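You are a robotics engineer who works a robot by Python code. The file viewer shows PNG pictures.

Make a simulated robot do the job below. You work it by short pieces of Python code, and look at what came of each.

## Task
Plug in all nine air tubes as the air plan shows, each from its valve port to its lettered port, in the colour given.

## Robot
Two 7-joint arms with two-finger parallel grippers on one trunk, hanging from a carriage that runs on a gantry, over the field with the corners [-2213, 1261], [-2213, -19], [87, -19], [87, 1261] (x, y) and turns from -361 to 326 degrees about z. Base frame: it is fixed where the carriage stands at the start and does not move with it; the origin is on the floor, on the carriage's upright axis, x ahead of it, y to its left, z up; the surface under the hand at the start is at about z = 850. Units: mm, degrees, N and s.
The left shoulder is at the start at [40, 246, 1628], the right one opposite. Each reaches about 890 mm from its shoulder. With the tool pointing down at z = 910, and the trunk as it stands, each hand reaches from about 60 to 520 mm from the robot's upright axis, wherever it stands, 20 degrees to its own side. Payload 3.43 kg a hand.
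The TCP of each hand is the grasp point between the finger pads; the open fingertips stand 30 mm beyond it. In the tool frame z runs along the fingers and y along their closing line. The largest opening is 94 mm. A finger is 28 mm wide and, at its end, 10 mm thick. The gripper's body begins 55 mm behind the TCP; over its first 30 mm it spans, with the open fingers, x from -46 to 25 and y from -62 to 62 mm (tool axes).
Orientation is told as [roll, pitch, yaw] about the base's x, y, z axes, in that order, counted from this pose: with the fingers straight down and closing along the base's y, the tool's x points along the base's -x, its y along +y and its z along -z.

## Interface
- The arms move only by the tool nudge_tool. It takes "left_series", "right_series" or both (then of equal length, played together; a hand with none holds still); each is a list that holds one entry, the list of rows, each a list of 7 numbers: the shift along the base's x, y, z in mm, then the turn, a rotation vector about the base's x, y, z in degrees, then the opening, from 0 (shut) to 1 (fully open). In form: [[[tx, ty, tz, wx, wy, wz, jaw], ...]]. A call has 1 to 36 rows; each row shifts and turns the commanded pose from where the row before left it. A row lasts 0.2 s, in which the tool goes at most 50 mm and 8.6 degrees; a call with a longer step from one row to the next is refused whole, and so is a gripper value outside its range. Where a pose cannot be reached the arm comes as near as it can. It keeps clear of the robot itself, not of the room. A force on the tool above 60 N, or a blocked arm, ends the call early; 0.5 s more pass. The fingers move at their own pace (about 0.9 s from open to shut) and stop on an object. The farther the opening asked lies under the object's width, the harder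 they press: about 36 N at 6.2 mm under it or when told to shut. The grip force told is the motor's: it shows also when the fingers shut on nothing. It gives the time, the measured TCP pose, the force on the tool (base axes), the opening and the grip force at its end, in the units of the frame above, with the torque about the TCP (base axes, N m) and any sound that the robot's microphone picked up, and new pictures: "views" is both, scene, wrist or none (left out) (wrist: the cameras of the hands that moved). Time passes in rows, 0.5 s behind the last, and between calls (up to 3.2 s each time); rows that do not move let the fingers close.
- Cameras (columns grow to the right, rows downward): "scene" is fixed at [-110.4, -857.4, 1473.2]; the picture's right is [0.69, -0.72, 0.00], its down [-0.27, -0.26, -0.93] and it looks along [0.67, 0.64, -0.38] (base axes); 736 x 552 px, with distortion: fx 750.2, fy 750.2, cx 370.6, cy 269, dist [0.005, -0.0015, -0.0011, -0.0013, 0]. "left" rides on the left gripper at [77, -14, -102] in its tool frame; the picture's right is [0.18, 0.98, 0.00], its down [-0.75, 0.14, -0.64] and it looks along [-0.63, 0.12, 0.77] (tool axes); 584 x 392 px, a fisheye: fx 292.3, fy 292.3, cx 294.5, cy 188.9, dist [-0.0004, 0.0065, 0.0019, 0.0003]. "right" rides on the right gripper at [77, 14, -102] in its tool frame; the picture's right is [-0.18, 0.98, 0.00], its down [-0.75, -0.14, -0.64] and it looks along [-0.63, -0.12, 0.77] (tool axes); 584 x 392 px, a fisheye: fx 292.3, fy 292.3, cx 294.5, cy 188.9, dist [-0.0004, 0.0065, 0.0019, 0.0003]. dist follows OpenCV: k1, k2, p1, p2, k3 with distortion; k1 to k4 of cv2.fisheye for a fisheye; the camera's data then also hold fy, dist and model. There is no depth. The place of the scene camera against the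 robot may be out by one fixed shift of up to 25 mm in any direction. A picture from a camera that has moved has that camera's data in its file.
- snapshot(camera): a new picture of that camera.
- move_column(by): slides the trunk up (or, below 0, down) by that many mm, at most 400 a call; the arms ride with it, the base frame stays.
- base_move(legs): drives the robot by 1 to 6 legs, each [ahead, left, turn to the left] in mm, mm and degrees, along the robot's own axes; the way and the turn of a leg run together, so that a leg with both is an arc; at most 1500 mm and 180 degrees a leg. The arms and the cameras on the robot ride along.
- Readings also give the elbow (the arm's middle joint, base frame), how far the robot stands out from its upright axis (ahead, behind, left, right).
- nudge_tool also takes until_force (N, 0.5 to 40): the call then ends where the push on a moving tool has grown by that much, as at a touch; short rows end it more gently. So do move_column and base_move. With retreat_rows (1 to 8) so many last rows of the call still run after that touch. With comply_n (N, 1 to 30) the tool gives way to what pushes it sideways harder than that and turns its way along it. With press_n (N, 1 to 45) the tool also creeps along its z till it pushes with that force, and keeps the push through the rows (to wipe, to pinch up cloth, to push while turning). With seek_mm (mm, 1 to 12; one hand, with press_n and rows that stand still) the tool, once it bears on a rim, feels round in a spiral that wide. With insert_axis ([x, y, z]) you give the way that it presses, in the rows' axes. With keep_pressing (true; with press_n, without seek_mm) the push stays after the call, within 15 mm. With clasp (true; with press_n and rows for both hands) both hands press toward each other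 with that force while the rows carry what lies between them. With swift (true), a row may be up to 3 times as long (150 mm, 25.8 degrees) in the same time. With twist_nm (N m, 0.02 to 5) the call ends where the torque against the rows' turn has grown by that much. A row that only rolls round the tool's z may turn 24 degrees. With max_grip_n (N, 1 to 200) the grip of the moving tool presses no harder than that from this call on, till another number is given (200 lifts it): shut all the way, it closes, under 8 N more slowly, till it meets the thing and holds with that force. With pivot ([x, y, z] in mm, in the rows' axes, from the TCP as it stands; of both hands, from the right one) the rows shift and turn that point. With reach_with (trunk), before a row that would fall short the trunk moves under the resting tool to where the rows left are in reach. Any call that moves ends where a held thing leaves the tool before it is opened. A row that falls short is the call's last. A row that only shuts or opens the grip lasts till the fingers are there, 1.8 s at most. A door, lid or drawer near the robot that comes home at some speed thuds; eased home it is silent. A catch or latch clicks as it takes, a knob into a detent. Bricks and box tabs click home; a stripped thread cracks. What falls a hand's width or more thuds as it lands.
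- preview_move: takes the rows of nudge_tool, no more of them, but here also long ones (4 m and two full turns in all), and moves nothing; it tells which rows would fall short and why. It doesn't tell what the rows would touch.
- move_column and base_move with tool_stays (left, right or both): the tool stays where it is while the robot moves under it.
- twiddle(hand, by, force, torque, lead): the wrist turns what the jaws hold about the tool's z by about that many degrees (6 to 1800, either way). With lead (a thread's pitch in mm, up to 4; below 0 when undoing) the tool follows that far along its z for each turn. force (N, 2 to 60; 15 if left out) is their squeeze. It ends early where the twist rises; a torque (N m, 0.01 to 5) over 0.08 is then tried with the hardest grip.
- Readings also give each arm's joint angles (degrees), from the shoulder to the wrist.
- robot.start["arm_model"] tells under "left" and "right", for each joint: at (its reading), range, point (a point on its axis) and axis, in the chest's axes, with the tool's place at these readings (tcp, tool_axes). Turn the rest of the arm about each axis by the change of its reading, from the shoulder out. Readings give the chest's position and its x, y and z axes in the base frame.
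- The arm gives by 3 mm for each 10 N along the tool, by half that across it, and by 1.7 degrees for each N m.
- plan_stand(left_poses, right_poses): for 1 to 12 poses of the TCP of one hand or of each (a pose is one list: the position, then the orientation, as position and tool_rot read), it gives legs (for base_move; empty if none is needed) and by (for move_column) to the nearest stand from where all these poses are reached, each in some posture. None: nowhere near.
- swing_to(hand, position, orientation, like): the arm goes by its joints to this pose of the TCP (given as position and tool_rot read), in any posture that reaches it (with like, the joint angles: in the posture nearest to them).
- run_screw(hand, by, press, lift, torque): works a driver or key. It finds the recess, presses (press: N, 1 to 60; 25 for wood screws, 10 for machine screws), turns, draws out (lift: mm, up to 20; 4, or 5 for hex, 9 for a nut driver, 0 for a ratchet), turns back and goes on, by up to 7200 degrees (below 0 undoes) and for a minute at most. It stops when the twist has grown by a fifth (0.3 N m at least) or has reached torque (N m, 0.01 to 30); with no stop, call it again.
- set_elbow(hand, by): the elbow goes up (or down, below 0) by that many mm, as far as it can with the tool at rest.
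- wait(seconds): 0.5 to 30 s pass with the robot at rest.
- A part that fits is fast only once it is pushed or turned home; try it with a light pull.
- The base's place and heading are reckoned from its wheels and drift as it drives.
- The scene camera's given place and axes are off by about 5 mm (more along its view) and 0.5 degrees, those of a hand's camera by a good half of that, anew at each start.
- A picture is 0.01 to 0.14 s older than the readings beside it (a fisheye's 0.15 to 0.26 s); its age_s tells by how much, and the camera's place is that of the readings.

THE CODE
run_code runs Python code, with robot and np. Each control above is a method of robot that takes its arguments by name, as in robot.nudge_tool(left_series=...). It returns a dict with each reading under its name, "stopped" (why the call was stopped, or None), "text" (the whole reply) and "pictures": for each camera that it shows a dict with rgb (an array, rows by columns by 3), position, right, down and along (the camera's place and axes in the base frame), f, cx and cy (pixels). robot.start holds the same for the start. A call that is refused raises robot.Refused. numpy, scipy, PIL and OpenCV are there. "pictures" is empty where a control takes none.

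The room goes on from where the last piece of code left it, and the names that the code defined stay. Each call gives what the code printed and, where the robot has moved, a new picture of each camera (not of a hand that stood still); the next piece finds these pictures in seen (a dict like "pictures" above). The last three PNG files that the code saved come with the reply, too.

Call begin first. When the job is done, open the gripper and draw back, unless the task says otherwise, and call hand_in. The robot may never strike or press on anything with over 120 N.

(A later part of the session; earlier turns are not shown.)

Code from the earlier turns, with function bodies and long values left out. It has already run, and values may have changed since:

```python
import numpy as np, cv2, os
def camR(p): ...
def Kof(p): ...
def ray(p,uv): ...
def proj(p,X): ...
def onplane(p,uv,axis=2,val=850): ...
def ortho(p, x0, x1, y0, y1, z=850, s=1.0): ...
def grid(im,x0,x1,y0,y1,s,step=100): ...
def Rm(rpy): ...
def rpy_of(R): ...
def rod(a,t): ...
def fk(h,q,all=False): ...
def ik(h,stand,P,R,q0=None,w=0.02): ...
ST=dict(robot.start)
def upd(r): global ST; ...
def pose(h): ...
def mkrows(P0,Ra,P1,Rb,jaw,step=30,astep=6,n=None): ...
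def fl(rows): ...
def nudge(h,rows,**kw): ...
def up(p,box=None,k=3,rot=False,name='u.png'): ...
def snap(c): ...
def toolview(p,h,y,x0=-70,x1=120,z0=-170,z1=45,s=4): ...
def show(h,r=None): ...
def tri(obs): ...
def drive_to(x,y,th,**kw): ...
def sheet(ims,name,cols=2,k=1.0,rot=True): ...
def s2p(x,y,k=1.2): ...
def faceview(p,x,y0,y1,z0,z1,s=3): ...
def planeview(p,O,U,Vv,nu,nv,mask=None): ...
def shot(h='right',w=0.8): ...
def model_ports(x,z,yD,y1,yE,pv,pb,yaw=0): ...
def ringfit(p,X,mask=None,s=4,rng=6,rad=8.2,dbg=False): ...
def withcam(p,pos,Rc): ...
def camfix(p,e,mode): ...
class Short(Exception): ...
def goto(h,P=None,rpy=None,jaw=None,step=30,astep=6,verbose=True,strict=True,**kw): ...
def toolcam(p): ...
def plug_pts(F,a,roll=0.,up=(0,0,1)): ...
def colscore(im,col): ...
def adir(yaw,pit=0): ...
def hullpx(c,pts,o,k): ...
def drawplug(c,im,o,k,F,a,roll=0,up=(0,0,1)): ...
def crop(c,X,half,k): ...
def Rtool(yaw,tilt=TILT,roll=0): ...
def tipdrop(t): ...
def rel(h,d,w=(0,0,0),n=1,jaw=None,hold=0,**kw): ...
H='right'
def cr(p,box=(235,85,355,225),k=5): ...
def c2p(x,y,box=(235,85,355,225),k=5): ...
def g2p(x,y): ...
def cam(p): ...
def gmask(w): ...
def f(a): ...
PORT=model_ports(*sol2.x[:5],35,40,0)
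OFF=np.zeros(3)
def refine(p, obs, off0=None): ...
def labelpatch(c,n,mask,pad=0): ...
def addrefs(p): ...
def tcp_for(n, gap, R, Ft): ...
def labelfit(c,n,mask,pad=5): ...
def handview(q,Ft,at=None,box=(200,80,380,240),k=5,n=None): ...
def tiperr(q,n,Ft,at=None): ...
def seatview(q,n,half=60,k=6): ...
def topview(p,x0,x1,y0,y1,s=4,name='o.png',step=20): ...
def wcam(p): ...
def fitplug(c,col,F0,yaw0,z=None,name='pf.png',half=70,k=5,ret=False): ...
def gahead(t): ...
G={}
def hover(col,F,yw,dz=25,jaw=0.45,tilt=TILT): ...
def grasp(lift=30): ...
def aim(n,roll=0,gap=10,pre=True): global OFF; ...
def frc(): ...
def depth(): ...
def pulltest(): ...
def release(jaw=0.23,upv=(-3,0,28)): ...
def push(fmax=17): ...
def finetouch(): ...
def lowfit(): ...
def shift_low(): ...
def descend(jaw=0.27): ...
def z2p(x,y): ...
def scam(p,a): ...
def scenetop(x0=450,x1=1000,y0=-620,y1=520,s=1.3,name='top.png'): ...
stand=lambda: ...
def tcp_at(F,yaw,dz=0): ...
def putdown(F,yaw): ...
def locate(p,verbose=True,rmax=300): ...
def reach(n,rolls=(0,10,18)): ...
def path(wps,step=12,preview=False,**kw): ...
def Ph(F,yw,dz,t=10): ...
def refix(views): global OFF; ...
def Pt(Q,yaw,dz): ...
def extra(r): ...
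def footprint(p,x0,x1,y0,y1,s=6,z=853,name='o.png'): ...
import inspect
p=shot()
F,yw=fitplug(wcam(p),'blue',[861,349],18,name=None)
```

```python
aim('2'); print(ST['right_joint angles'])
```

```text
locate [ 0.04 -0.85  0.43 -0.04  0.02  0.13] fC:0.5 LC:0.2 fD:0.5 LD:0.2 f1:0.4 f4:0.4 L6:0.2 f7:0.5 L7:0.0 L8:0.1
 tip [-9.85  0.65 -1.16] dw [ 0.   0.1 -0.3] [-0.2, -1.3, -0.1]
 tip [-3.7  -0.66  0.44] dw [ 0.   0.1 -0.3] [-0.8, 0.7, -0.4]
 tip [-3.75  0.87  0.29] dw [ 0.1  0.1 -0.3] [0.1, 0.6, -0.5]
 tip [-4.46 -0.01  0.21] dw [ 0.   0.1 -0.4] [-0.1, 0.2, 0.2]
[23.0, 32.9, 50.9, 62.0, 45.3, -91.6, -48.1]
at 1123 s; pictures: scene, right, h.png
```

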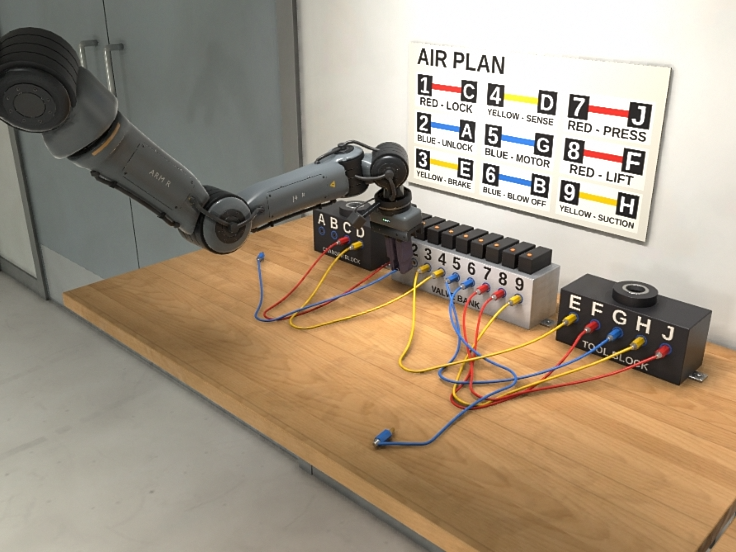

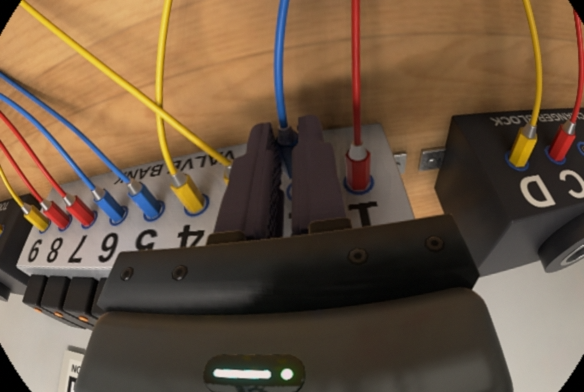

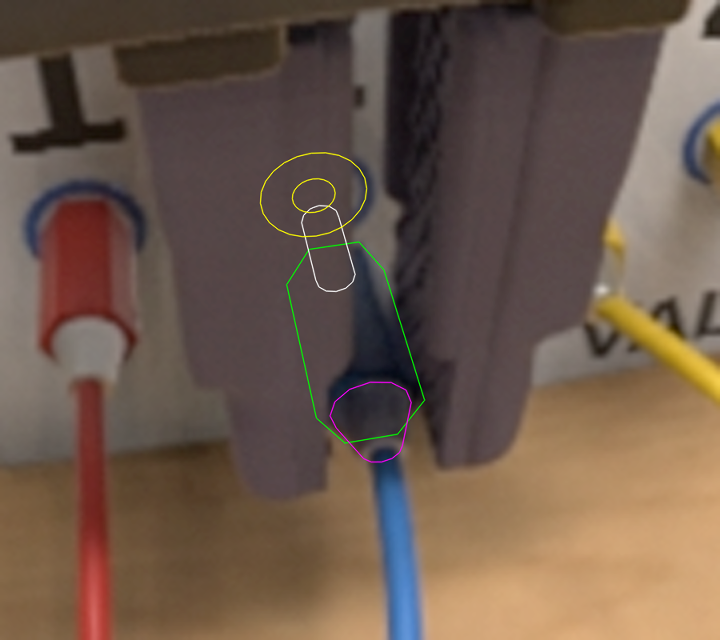

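```python
push(); pulltest(); release(jaw=0.22)
path([(np.array([860,120,1000.]),Rtool(0,22)),(np.array([830,330,970.]),Rtool(30,16)),(np.array([815,355,940.]),Rtool(40,13))],step=20); rel(H,[0,0,0],jaw=1.0)
p=shot(); topview(p,740,940,260,460,s=4)
```

```text
1.0:[0.3, -0.5, 0.0] | 2.5:[-1.5, 1.3, 0.9] | 4.0:[-2.6, 1.2, 2.1] | 5.5:[-3.8, 0.7, 0.4] | 7.0:[-2.0, 0.2, 0.6] | 8.5:[-3.4, 1.1, 1.3] | 10.0:[-6.5, 0.7, 2.0] | 11.5:[-9.9, 0.3, 4.3] | 13.0:[-10.3, 0.5, 4.5] | 14.5:[-8.8, 1.2, 3.2] | 16.0:[-9.2, 0.7, 2.4]['heard: snap'] | 17.5:[-12.7, 0.1, 4.5] | 19.0:[-18.0, 1.5, 7.5]
snap True depth [13.74  0.18 -0.26]
pull [ 7.9  1.1 -4.7] depth [13.61  0.22 -0.07]
rest [ 0.3  2.3 -0.6]
open force [-0.7 -0.7  0. ]
right t 1151.3 P [812.5, 354.7, 940.6] rot [0.0, -13.0, 40.0] F [1.0, -1.0, 0.5] T [0.01, 0.0, -0.02] w 56.9 0.2 stop: None []
at 1153 s; pictures: scene, right, s.png, o.png
```

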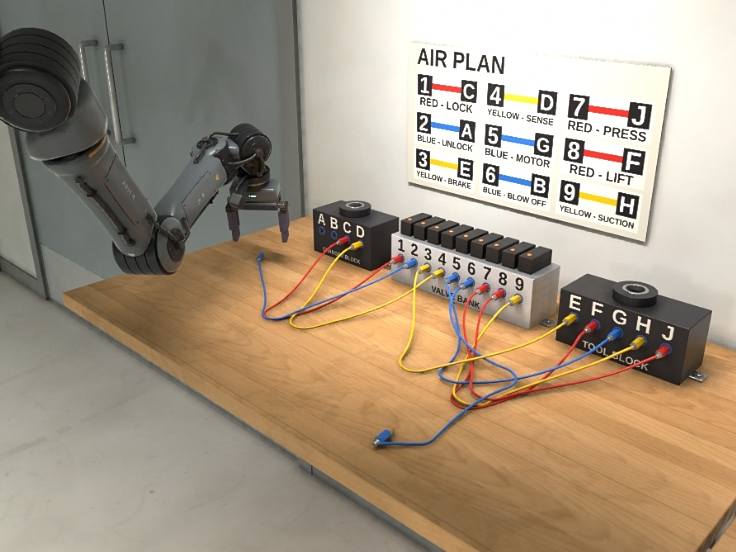

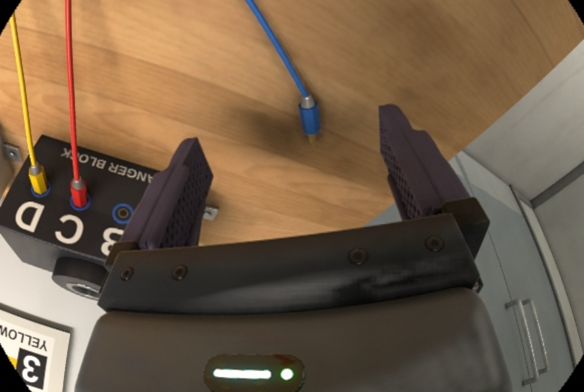

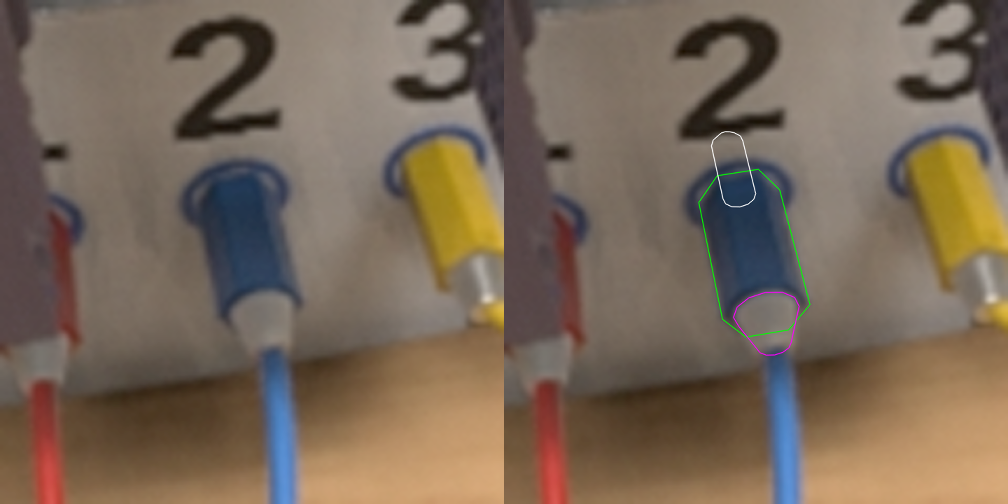

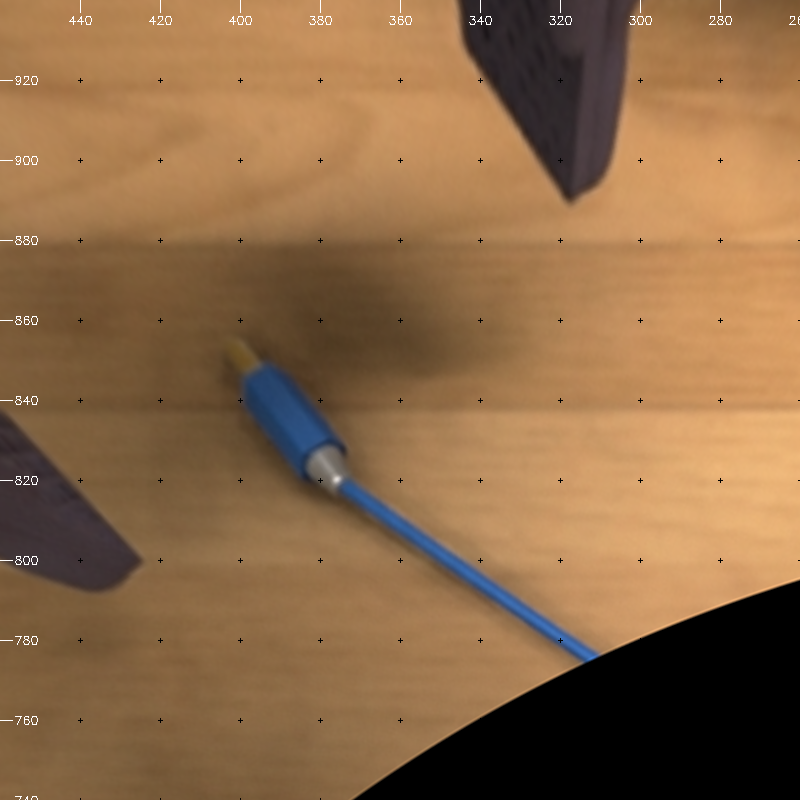

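```python
F,yw=fitplug(wcam(p),'blue',[844,394],36,name=None); print(F,yw)
hover('blue',F,yw,jaw=0.35); descend(jaw=0.27)
```

```text
[842.87193565 393.64848921 856.        ] 37.976578906261224
right t 1154.1 P [826.4, 379.5, 906.9] rot [-0.3, -10.2, 38.1] F [-0.2, -0.1, 0.0] T [0.0, -0.02, 0.01] w 32.7 0.0 stop: None []
hover fit [845.2 393.8 856. ] 37.4 [28.4, 13.3, 20.4, 71.6, 43.6, -93.5, -50.1]
mid fit [845.2 394.9 856. ] 38.3 corr [1.  1.5 0. ]
table at 849.6 by picture 849.9 [0.3, -0.6, -0.4]
low fit rel [ 21.1  -0.4 -26. ] -1.4
table at 849.2 by picture 849.8 [-0.1, 0.0, 0.4]
low fit rel [ 23.1  -0.2 -26. ] -0.4
at 1164 s; pictures: scene, right, c.png
```

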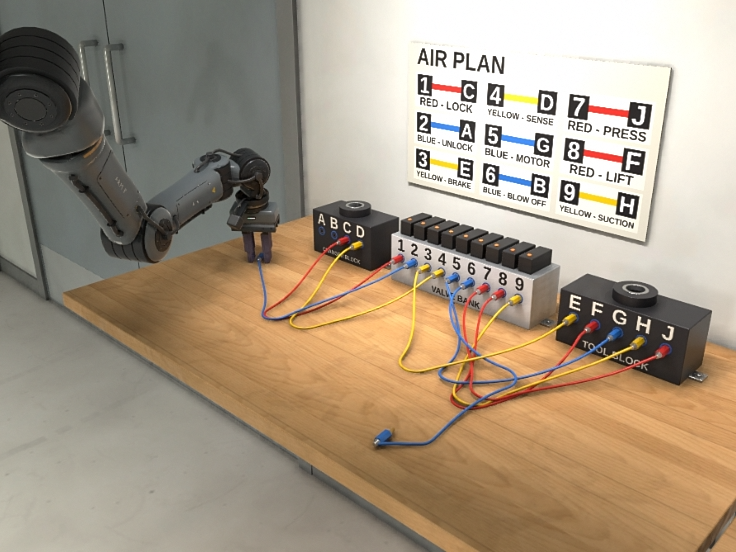

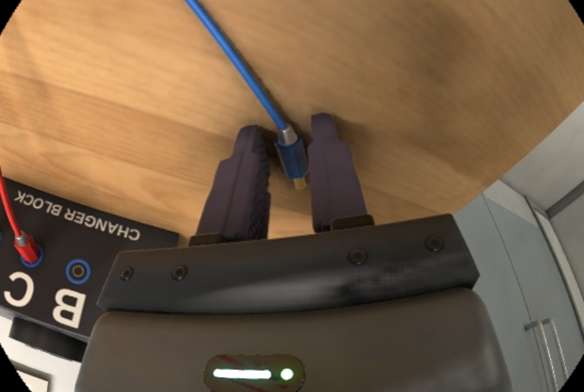

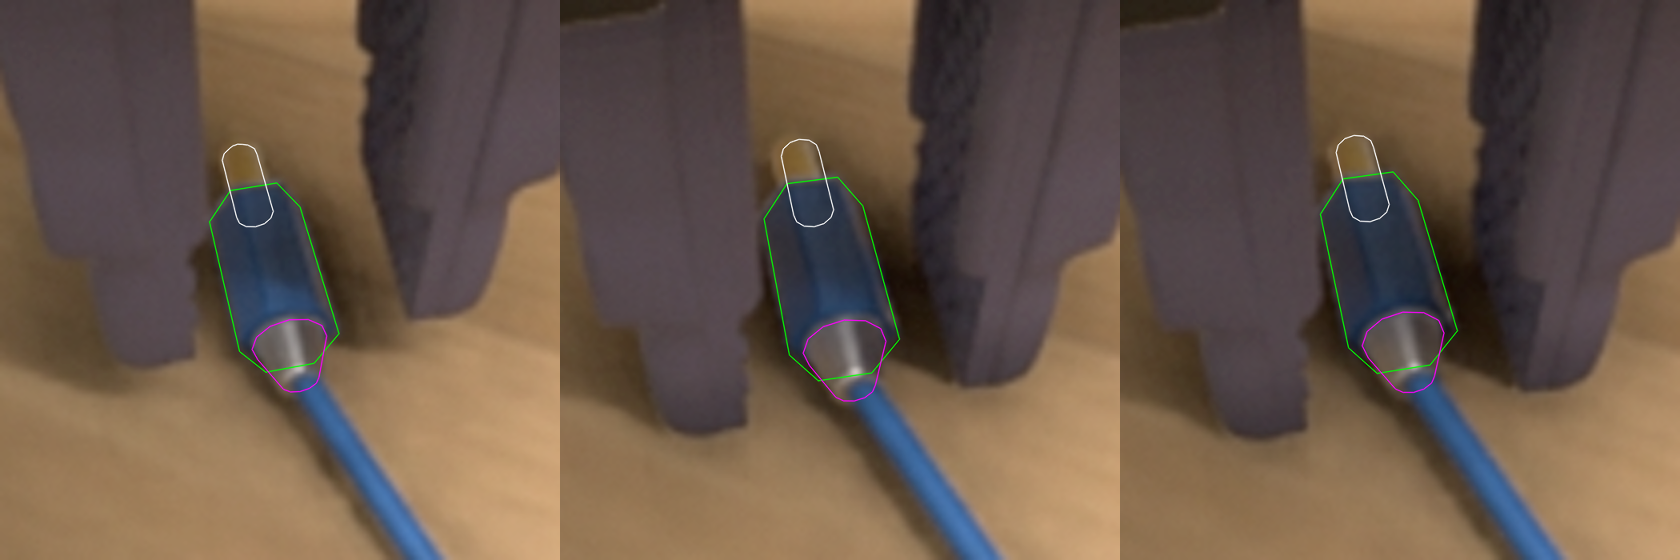

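```python
grasp(lift=25)
path([(np.array([850,350,940.]),Rtool(20,12)),(np.array([885,318,950.]),Rtool(0,10))],step=10)
aim('A'); print(ST['right_joint angles'])
```

```text
grip 12.1 35.8
right t 1166.5 P [825.5, 381.6, 907.2] rot [0.3, -10.1, 37.6] F [0.2, -1.1, 0.6] T [-0.02, 0.0, -0.01] w 12.1 35.7 stop: None []
right t 1170.0 P [886.0, 316.6, 951.1] rot [-0.4, -10.1, 0.2] F [0.5, -0.1, 0.2] T [-0.01, 0.01, 0.0] w 12.1 35.8 stop: None []
locate: too few []
Traceback (most recent call last):
  File "code130", line 3, in <module>
    aim('A'); print(ST['right_joint angles'])
    ~~~^^^^^
  File "code36", line 11, in aim
    if q is None: raise Short('no fix')
                  ^^^^^^^^^^^^^^^^^^^^^
Short: no fix
at 1173 s; pictures: scene, right, h.png
```

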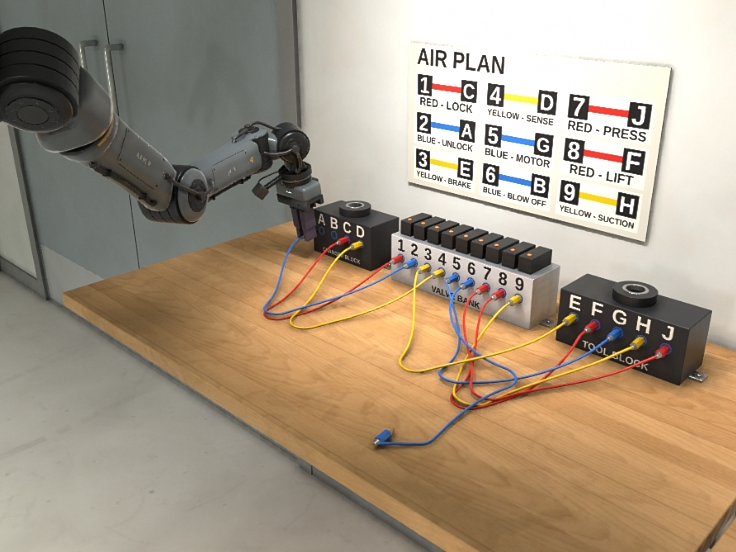

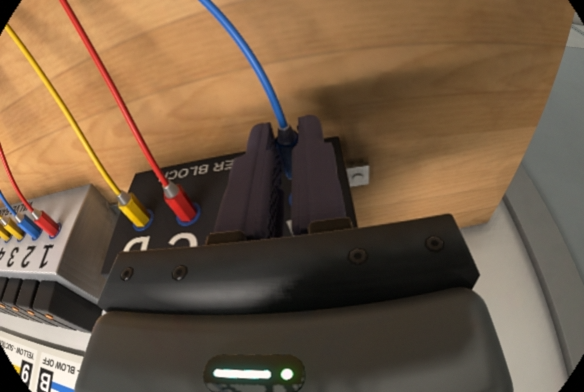

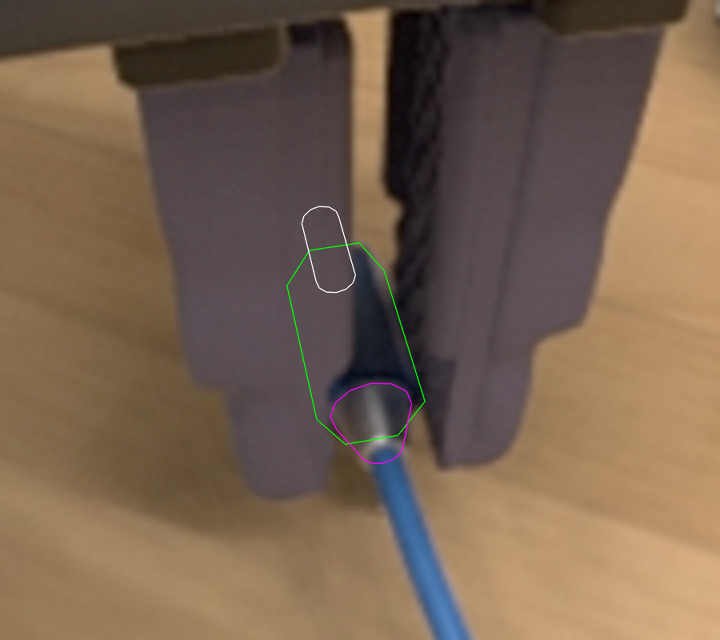

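```python
p=shot(); c=wcam(p); mask=gmask(p['w'])
for n in ['D','C','1','2','3']:
    Xf,sc,vis=ringfit(c,PORT[n],mask,rng=4); d,sl,vl=labelfit(c,n,mask,5)
    print(n,None if Xf is None else np.round(Xf-PORT[n],2),round(sc,2),round(vis,2),'| label',None if d is None else np.round(d,2),round(sl,2),round(vl,2))
q=dict(p); q['P']=p['P']+OFF
print(tiperr(q,'A',G['Ft'],G['at']))
sheet([seatview(q,'C',40,8)[1],seatview(q,'D',40,8)[1],handview(q,G['Ft'],G['at'],n='A')],'s.png',3,0.8)
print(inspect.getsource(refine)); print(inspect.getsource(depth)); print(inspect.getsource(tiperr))
```

```text
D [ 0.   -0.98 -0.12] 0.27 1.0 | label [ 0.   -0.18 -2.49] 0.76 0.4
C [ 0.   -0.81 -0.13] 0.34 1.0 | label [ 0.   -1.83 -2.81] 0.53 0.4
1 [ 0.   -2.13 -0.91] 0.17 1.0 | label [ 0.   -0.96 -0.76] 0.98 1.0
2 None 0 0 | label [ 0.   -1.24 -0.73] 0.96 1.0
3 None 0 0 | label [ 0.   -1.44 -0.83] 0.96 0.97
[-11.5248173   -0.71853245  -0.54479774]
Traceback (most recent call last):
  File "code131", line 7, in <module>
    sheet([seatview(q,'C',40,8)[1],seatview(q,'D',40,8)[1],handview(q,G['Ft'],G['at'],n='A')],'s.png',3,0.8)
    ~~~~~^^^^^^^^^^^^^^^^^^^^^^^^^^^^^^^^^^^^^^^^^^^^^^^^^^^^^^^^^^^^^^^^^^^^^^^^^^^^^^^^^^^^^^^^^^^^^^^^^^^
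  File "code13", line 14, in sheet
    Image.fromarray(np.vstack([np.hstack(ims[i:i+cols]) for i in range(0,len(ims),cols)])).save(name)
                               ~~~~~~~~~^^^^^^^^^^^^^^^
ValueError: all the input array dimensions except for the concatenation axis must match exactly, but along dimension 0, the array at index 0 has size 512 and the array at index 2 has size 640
at 1174 s; pictures: scene
```

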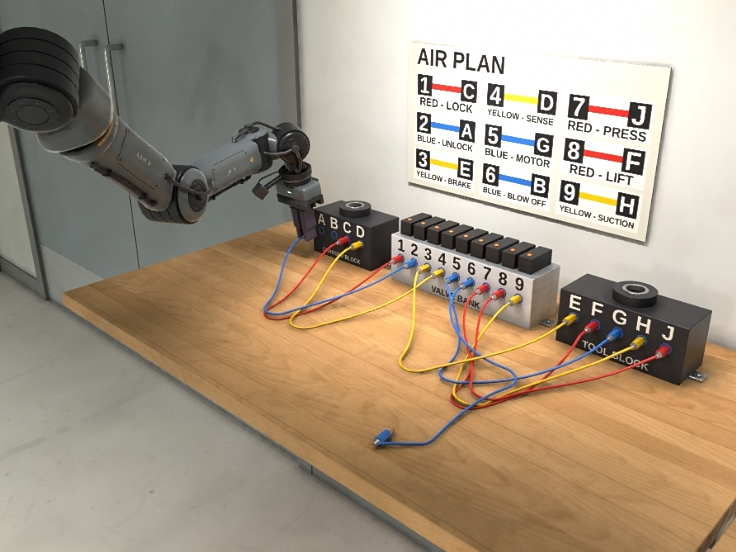

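```python
locate.__defaults__=(True,380)
q=locate(p); print(tiperr(q,'A',G['Ft'],G['at']))
aim('A',pre=False)
```

```text
locate [-1.05  0.79  0.17 -0.12  0.    0.24] fC:0.1 L1:0.1 L2:0.0 L3:0.1
[-12.57511526   0.17489802  -0.38107011]
locate [-2.11  1.73  0.3  -0.09  0.02  0.26] fC:0.1 fD:0.4 LD:0.5 L1:0.1 L2:0.0 L3:0.1
 tip [-11.58   0.53   0.74] dw [ 0.1 -0.3 -0.4] [0.7, 0.2, 0.8]
 tip [-4.79  0.88  0.33] dw [ 0.  -0.3 -0.4] [0.6, -0.2, 0.2]
 tip [-3.77 -0.25 -0.04] dw [ 0.  -0.3 -0.4] [1.0, 0.2, -0.2]
at 1178 s; pictures: scene, right, h.png
```

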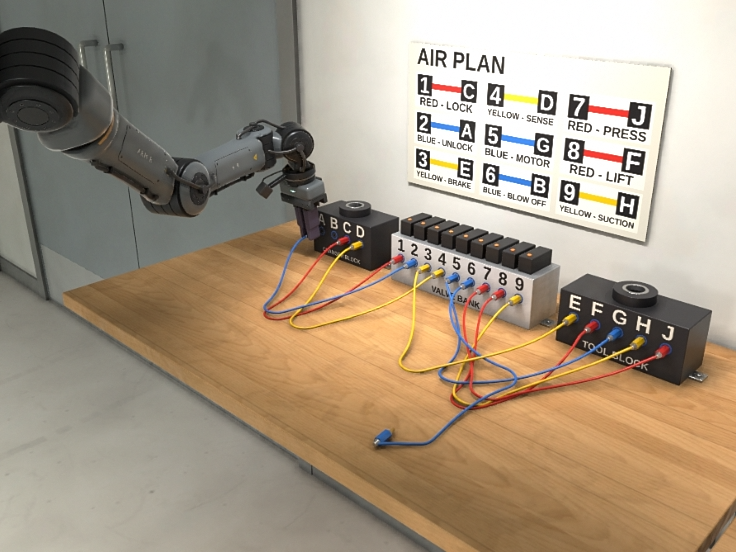

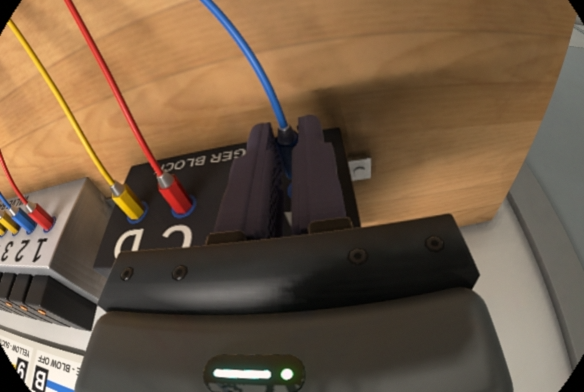

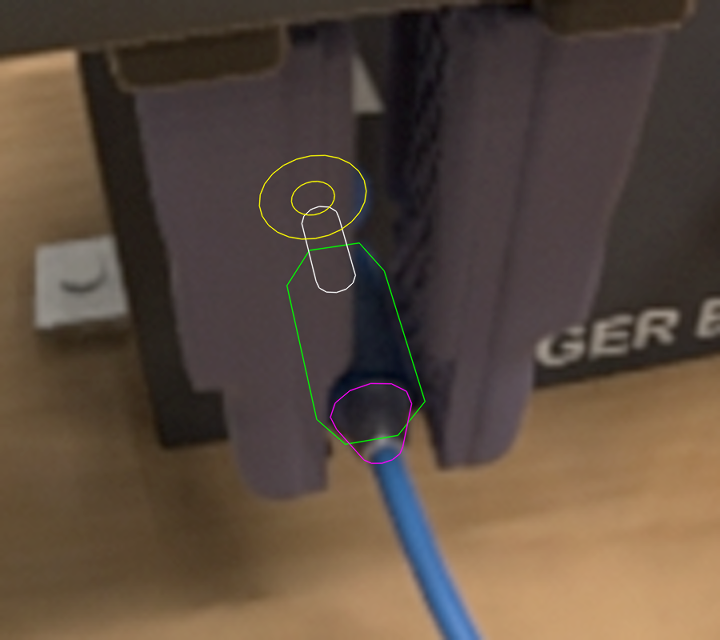

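```python
push(); pulltest(); release(jaw=0.22)
```

```text
1.0:[-2.7, 0.5, 0.6] | 2.5:[-0.6, 3.7, 0.1] | 4.0:[-4.2, 1.6, 2.5] | 5.5:[-2.8, 3.5, 0.7] | 7.0:[-4.0, 1.0, 0.1] | 8.5:[-5.7, 1.2, 2.7] | 10.0:[-7.8, 0.8, 3.6] | 11.5:[-9.7, -0.2, 3.8] | 13.0:[-12.8, -0.6, 4.6] | 14.5:[-8.9, 0.1, 2.9]['heard: snap'] | 16.0:[-11.0, 0.2, 5.6] | 17.5:[-14.5, -0.7, 5.0] | 19.0:[-17.9, -1.0, 8.6]
snap True depth [12.6   1.49  0.12]
pull [ 5.8  3.1 -3.3] depth [12.57  1.4   0.24]
rest [ 1.4  2.4 -0.3]
open force [ 0.2  0.6 -0.3]
at 1203 s; pictures: scene, right, s.png
```

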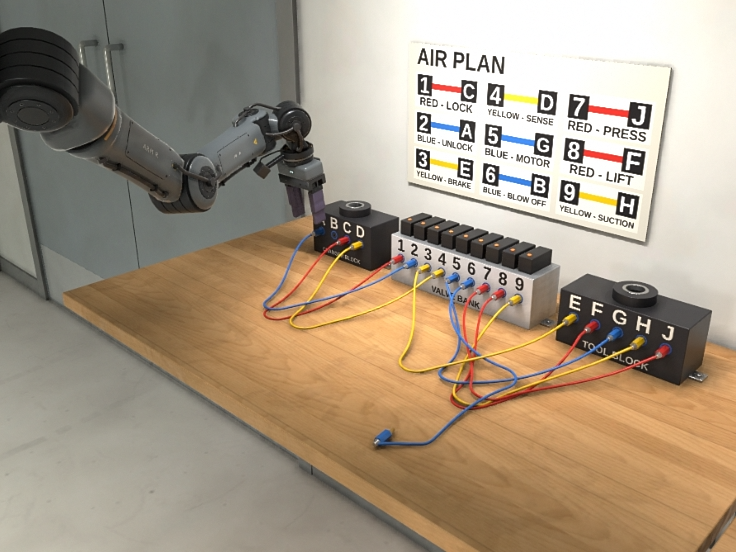

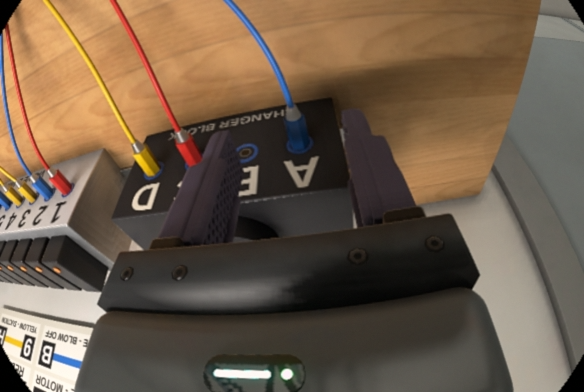

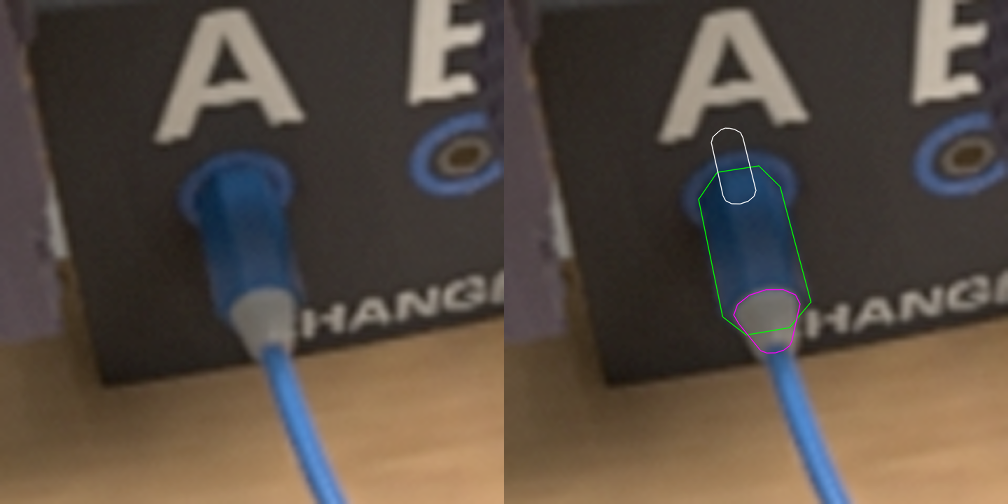

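```python
goto(H,np.array([860,290,1005.]),Rtool(0,27),jaw=1.0,step=15); print(ST['right_joint angles'])
qc=np.array(ST['right_joint angles'])
for st in [(-190,-15,55.4,1323),(-230,-15,55.4,1323),(-190,-15,55.4,1400)]:
  print(st)
  for P,R in [([500,-262,945.],Rtool(10,13)),([535,-260,882.],Rtool(10,10)),([540,-200,900.],Rtool(60,10)),([540,-80,882.],Rtool(75,10)),([520,-30,950.],Rtool(80,10))]:
    q_,e_=ik('right',st,P,R,qc); print('  ',P,np.round(q_),round(e_,1))
```

```text
right t 1204.2 P [859.7, 290.3, 1005.0] rot [0.0, -26.7, 0.0] F [0.9, 0.7, -0.5] T [0.0, 0.02, 0.03] w 94.2 0.0 stop: None []
[19.2, 28.7, 9.5, 88.6, 67.9, -96.8, -26.7]
(-190, -15, 55.4, 1323)
   [500, -262, 945.0] [  -3.   20.   59.   98.   57. -109.  -67.] 0.0
   [535, -260, 882.0] [  8.  20.  63.  83.  48. -96. -67.] 0.0
   [540, -200, 900.0] [  11.   19.   62.   85.   33. -105. -100.] 0.0
   [540, -80, 882.0] [  16.   14.   50.   84.   29. -102. -100.] 0.0
   [520, -30, 950.0] [  19.    9.   51.   96.    2. -112.  -78.] 0.9
(-230, -15, 55.4, 1323)
   [500, -262, 945.0] [   3.   24.   59.   89.   54. -106.  -67.] 0.0
   [535, -260, 882.0] [ 14.  24.  64.  73.  42. -92. -63.] 0.0
   [540, -200, 900.0] [  17.   24.   63.   75.   27. -101.  -97.] 0.0
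   [540, -80, 882.0] [ 21.  18.  52.  74.  23. -99. -97.] 0.0
   [520, -30, 950.0] [  20.   20.   40.   84.   32. -111.  -98.] 0.0
(-190, -15, 55.4, 1400)
   [500, -262, 945.0] [  7.  12.  68.  91.  47. -94. -71.] 0.0
   [535, -260, 882.0] [ 14.  15.  73.  73.  32. -82. -61.] 0.0
   [540, -200, 900.0] [ 15.  15.  70.  75.  21. -92. -96.] 0.0
   [540, -80, 882.0] [ 18.  10.  58.  73.  16. -90. -95.] 0.0
   [520, -30, 950.0] [  15.   10.   45.   86.   29. -102.  -99.] 0.0
at 1204 s; pictures: scene, right
```

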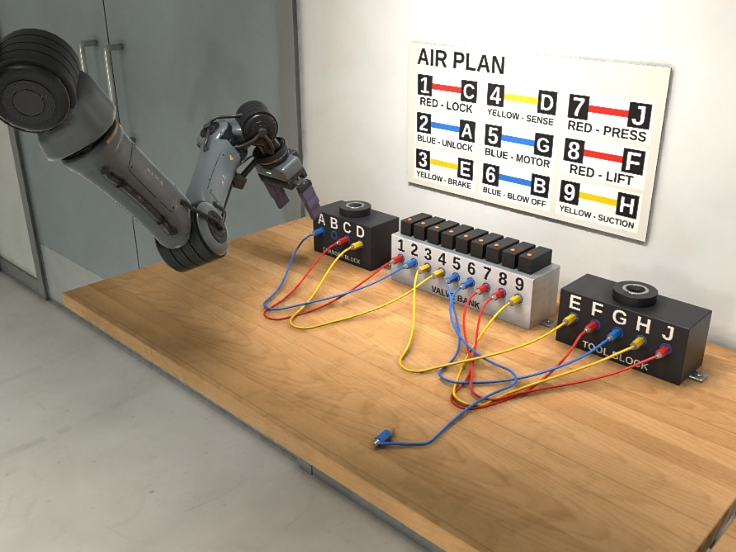

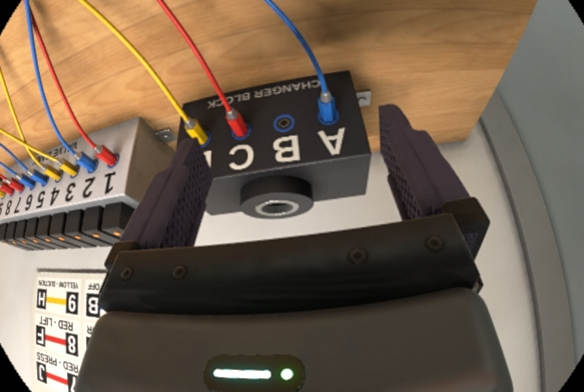

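```python
r=upd(robot.move_column(by=55)); print(r['stopped'],extra(r),ST['chest position'])
drive_to(-212,-12,55.3); show(H)
wps=[(np.array([530,-200,990.]),Rtool(8,20)),(np.array([512,-265,935.]),Rtool(10,13))]
path(wps,preview=True); path(wps,step=20); print(ST['right_joint angles'],ST['right_elbow'])
p=shot(); topview(p,460,680,-380,-160,s=4)
```

```text
None [] [81.7, 239.2, 1378.6]
drive [-208.8, -11.3, 55.3] [-210.1, -7.9, 1377.4] None []
right t 1208.2 P [569.0, 43.9, 1061.8] rot [0.1, -26.6, 0.0] F [0.7, -0.3, 0.3] T [-0.01, -0.03, 0.01] w 94.2 0.0 stop: None []
every row is in reach
right t 1212.3 P [511.5, -266.3, 934.7] rot [0.0, -13.1, 10.2] F [-0.1, 0.5, 0.0] T [-0.04, 0.02, 0.01] w 94.2 0.2 stop: None []
[10.1, 18.1, 67.5, 83.6, 50.3, -93.4, -73.9] [161.8, -136.7, 1073.4]
at 1213 s; pictures: scene, right, left, o.png
```

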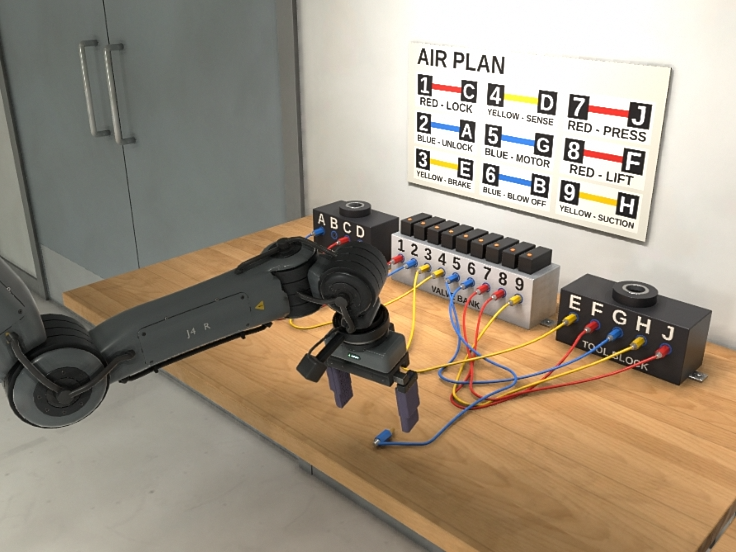

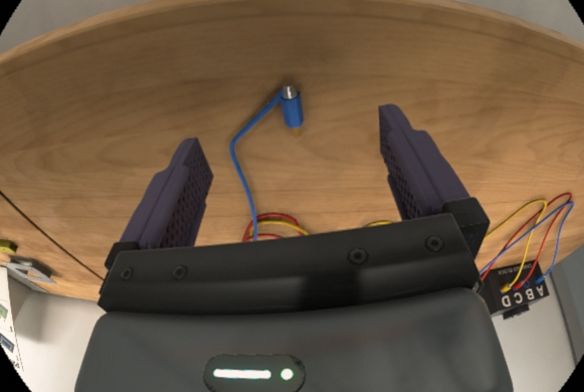

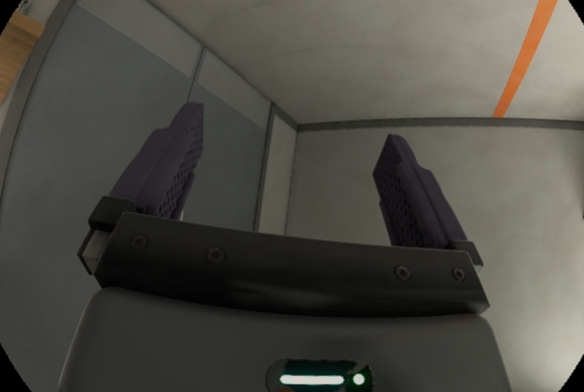

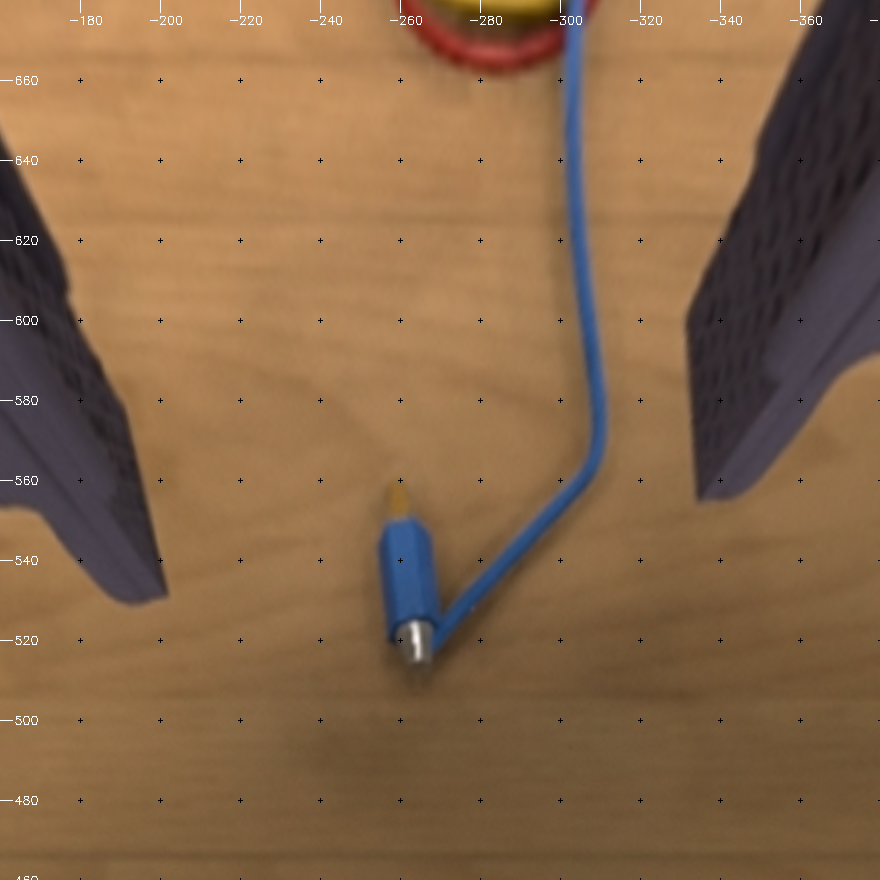

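```python
F,yw=fitplug(wcam(p),'blue',[546,-261],6,name=None); print(F,yw)
lat=rod([0,0,1],np.radians(yw))@np.array([0,1.,0])
goto(H,Ph(F+22*adir(yw),yw,16)+1.5*lat,Rtool(yw,10),jaw=0.22,step=10)
p=shot(); F,yw2=fitplug(wcam(p),'blue',F,yw,name='pf.png'); print(F,yw2, rod([0,0,1],-np.radians(yw))@(F-p['P']-OFF))
footprint(p,500,590,-320,-220,s=8,z=854)
```

```text
[ 544.92577061 -261.235748    856.        ] 6.059259439903544
right t 1214.5 P [543.5, -260.4, 898.1] rot [0.3, -9.9, 6.1] F [0.0, 0.3, 0.1] T [0.01, -0.01, -0.06] w 21.2 0.2 stop: None []
[ 544.22225648 -262.03322287  856.        ] 5.902712547950983 [ -0.27307609  -2.26455762 -42.13030837]
at 1215 s; pictures: scene, right, pf.png, o.png
```

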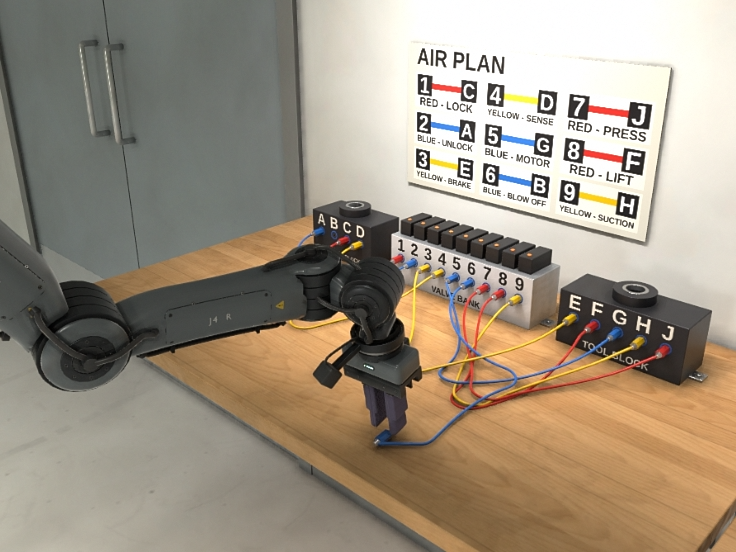

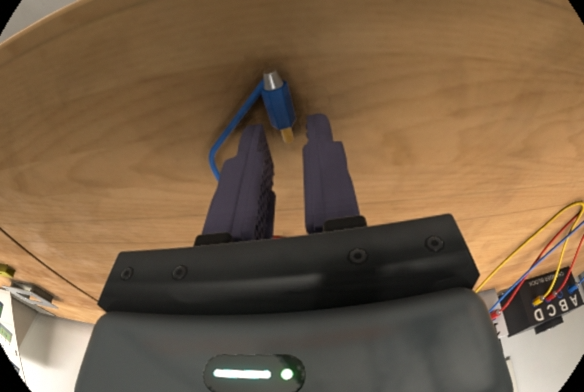

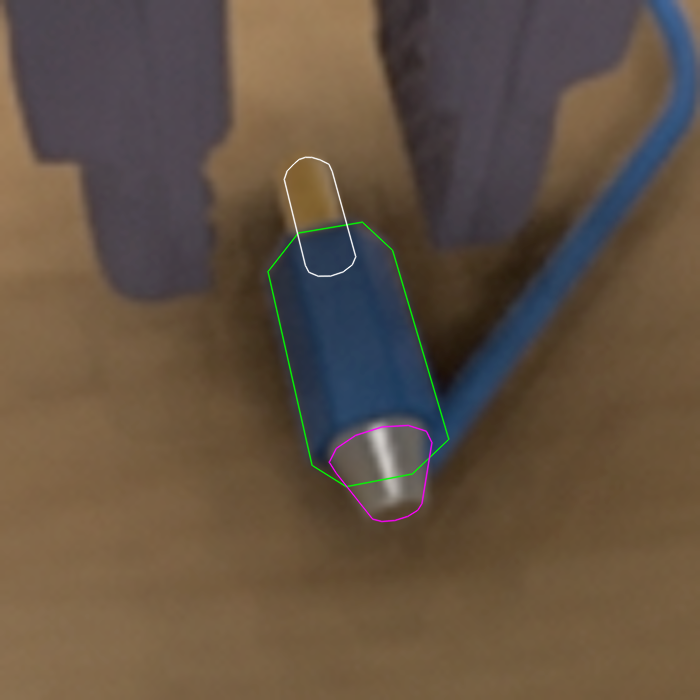

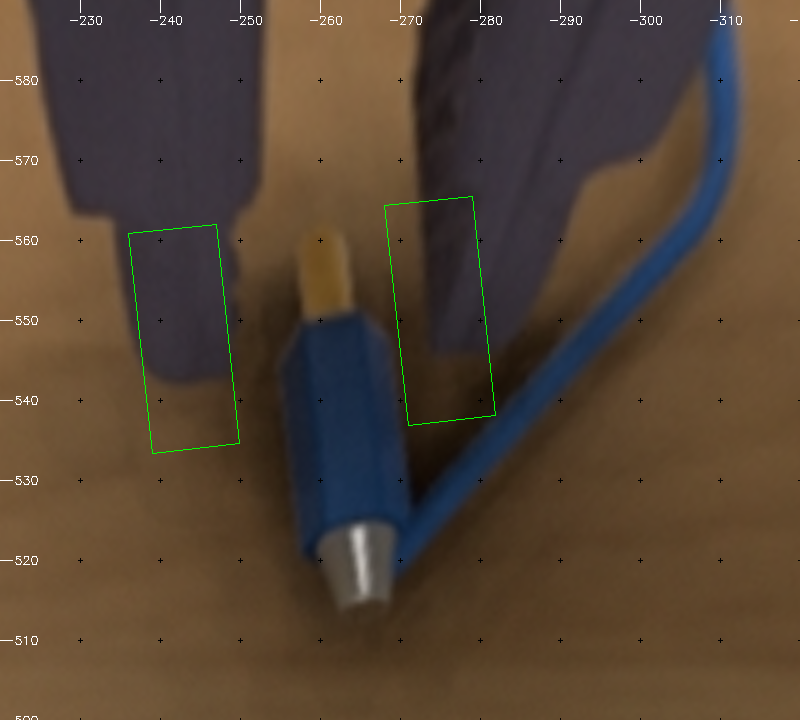

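```python
rel(H,1.0*adir(yw)-0.4*lat+[0,0,-2],n=1)
r=rel(H,[0,0,-9],n=5,until_force=3); print(r['stopped'])
if not r['stopped']: r=rel(H,[0,0,-10],n=9,until_force=3); print(r['stopped'])
p=shot(); print('table at',p['P'][2]+OFF[2]-tipdrop(10))
F2,yw2=fitplug(wcam(p),'blue',F,yw,z=p['P'][2]+OFF[2]-tipdrop(10)+6,name='pf.png'); d=rod([0,0,1],-np.radians(yw))@(F2-p['P']-OFF); print(F2,yw2,d)
```

```text
None
stopped in row 7 (right hand): the force on the tool changed by as much as was asked; the commanded pose now lies on the row's line, as far along as the tool got
table at 850.2550012904355
[ 544.57726864 -261.49871446  856.25500129] 4.9179220297783655 [ -1.35524607  -1.61217387 -25.97530708]
at 1220 s; pictures: scene, right, pf.png
```

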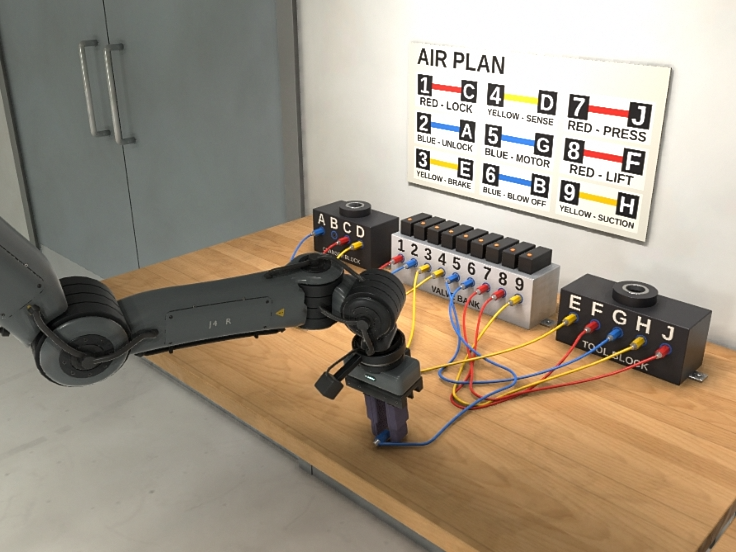

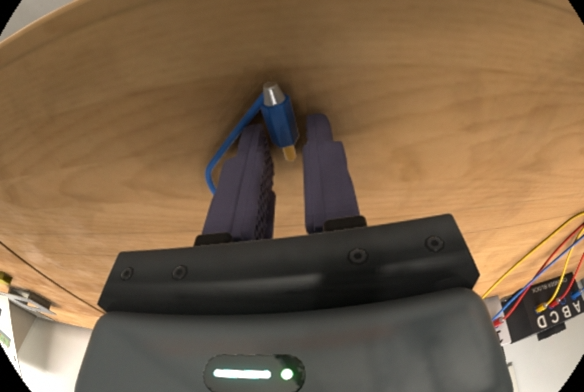

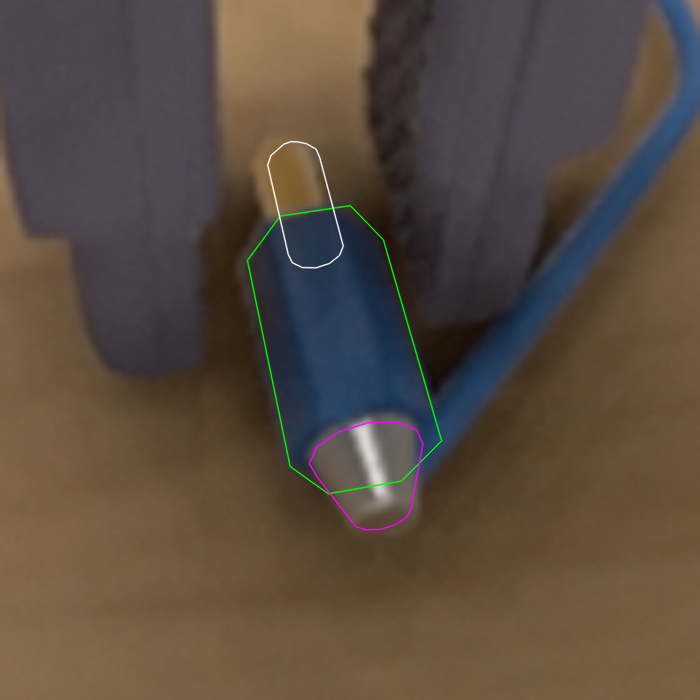

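```python
G.update(col='blue',F=F2,yw=yw,tilt=10,d=d,ims=[])
grasp(lift=6)
col0=F2-32*adir(yw)
wps=[(tcp_at(col0+32*adir(a),a,12),Rtool(a,10)) for a in (30,55)]+[(tcp_at([530,-190],75,35),Rtool(75,10)),(tcp_at([535,-80],80,35),Rtool(80,10))]
path(wps,preview=True); path(wps,step=8); print(ST['right_joint angles']); scenetop(x0=420)
```

```text
grip 12.3 36.0
right t 1222.0 P [546.0, -260.6, 887.9] rot [0.3, -10.0, 6.2] F [0.7, -0.3, 0.7] T [-0.02, 0.03, 0.01] w 12.3 35.4 stop: None []
every row is in reach
right t 1229.3 P [533.4, -78.7, 917.0] rot [-0.2, -9.9, 79.5] F [0.9, -0.2, -0.2] T [0.02, -0.02, 0.0] w 12.3 35.8 stop: None []
[18.3, 13.7, 55.6, 78.5, 14.9, -98.4, -95.5]
at 1229 s; pictures: scene, right, h.png, top.png
```

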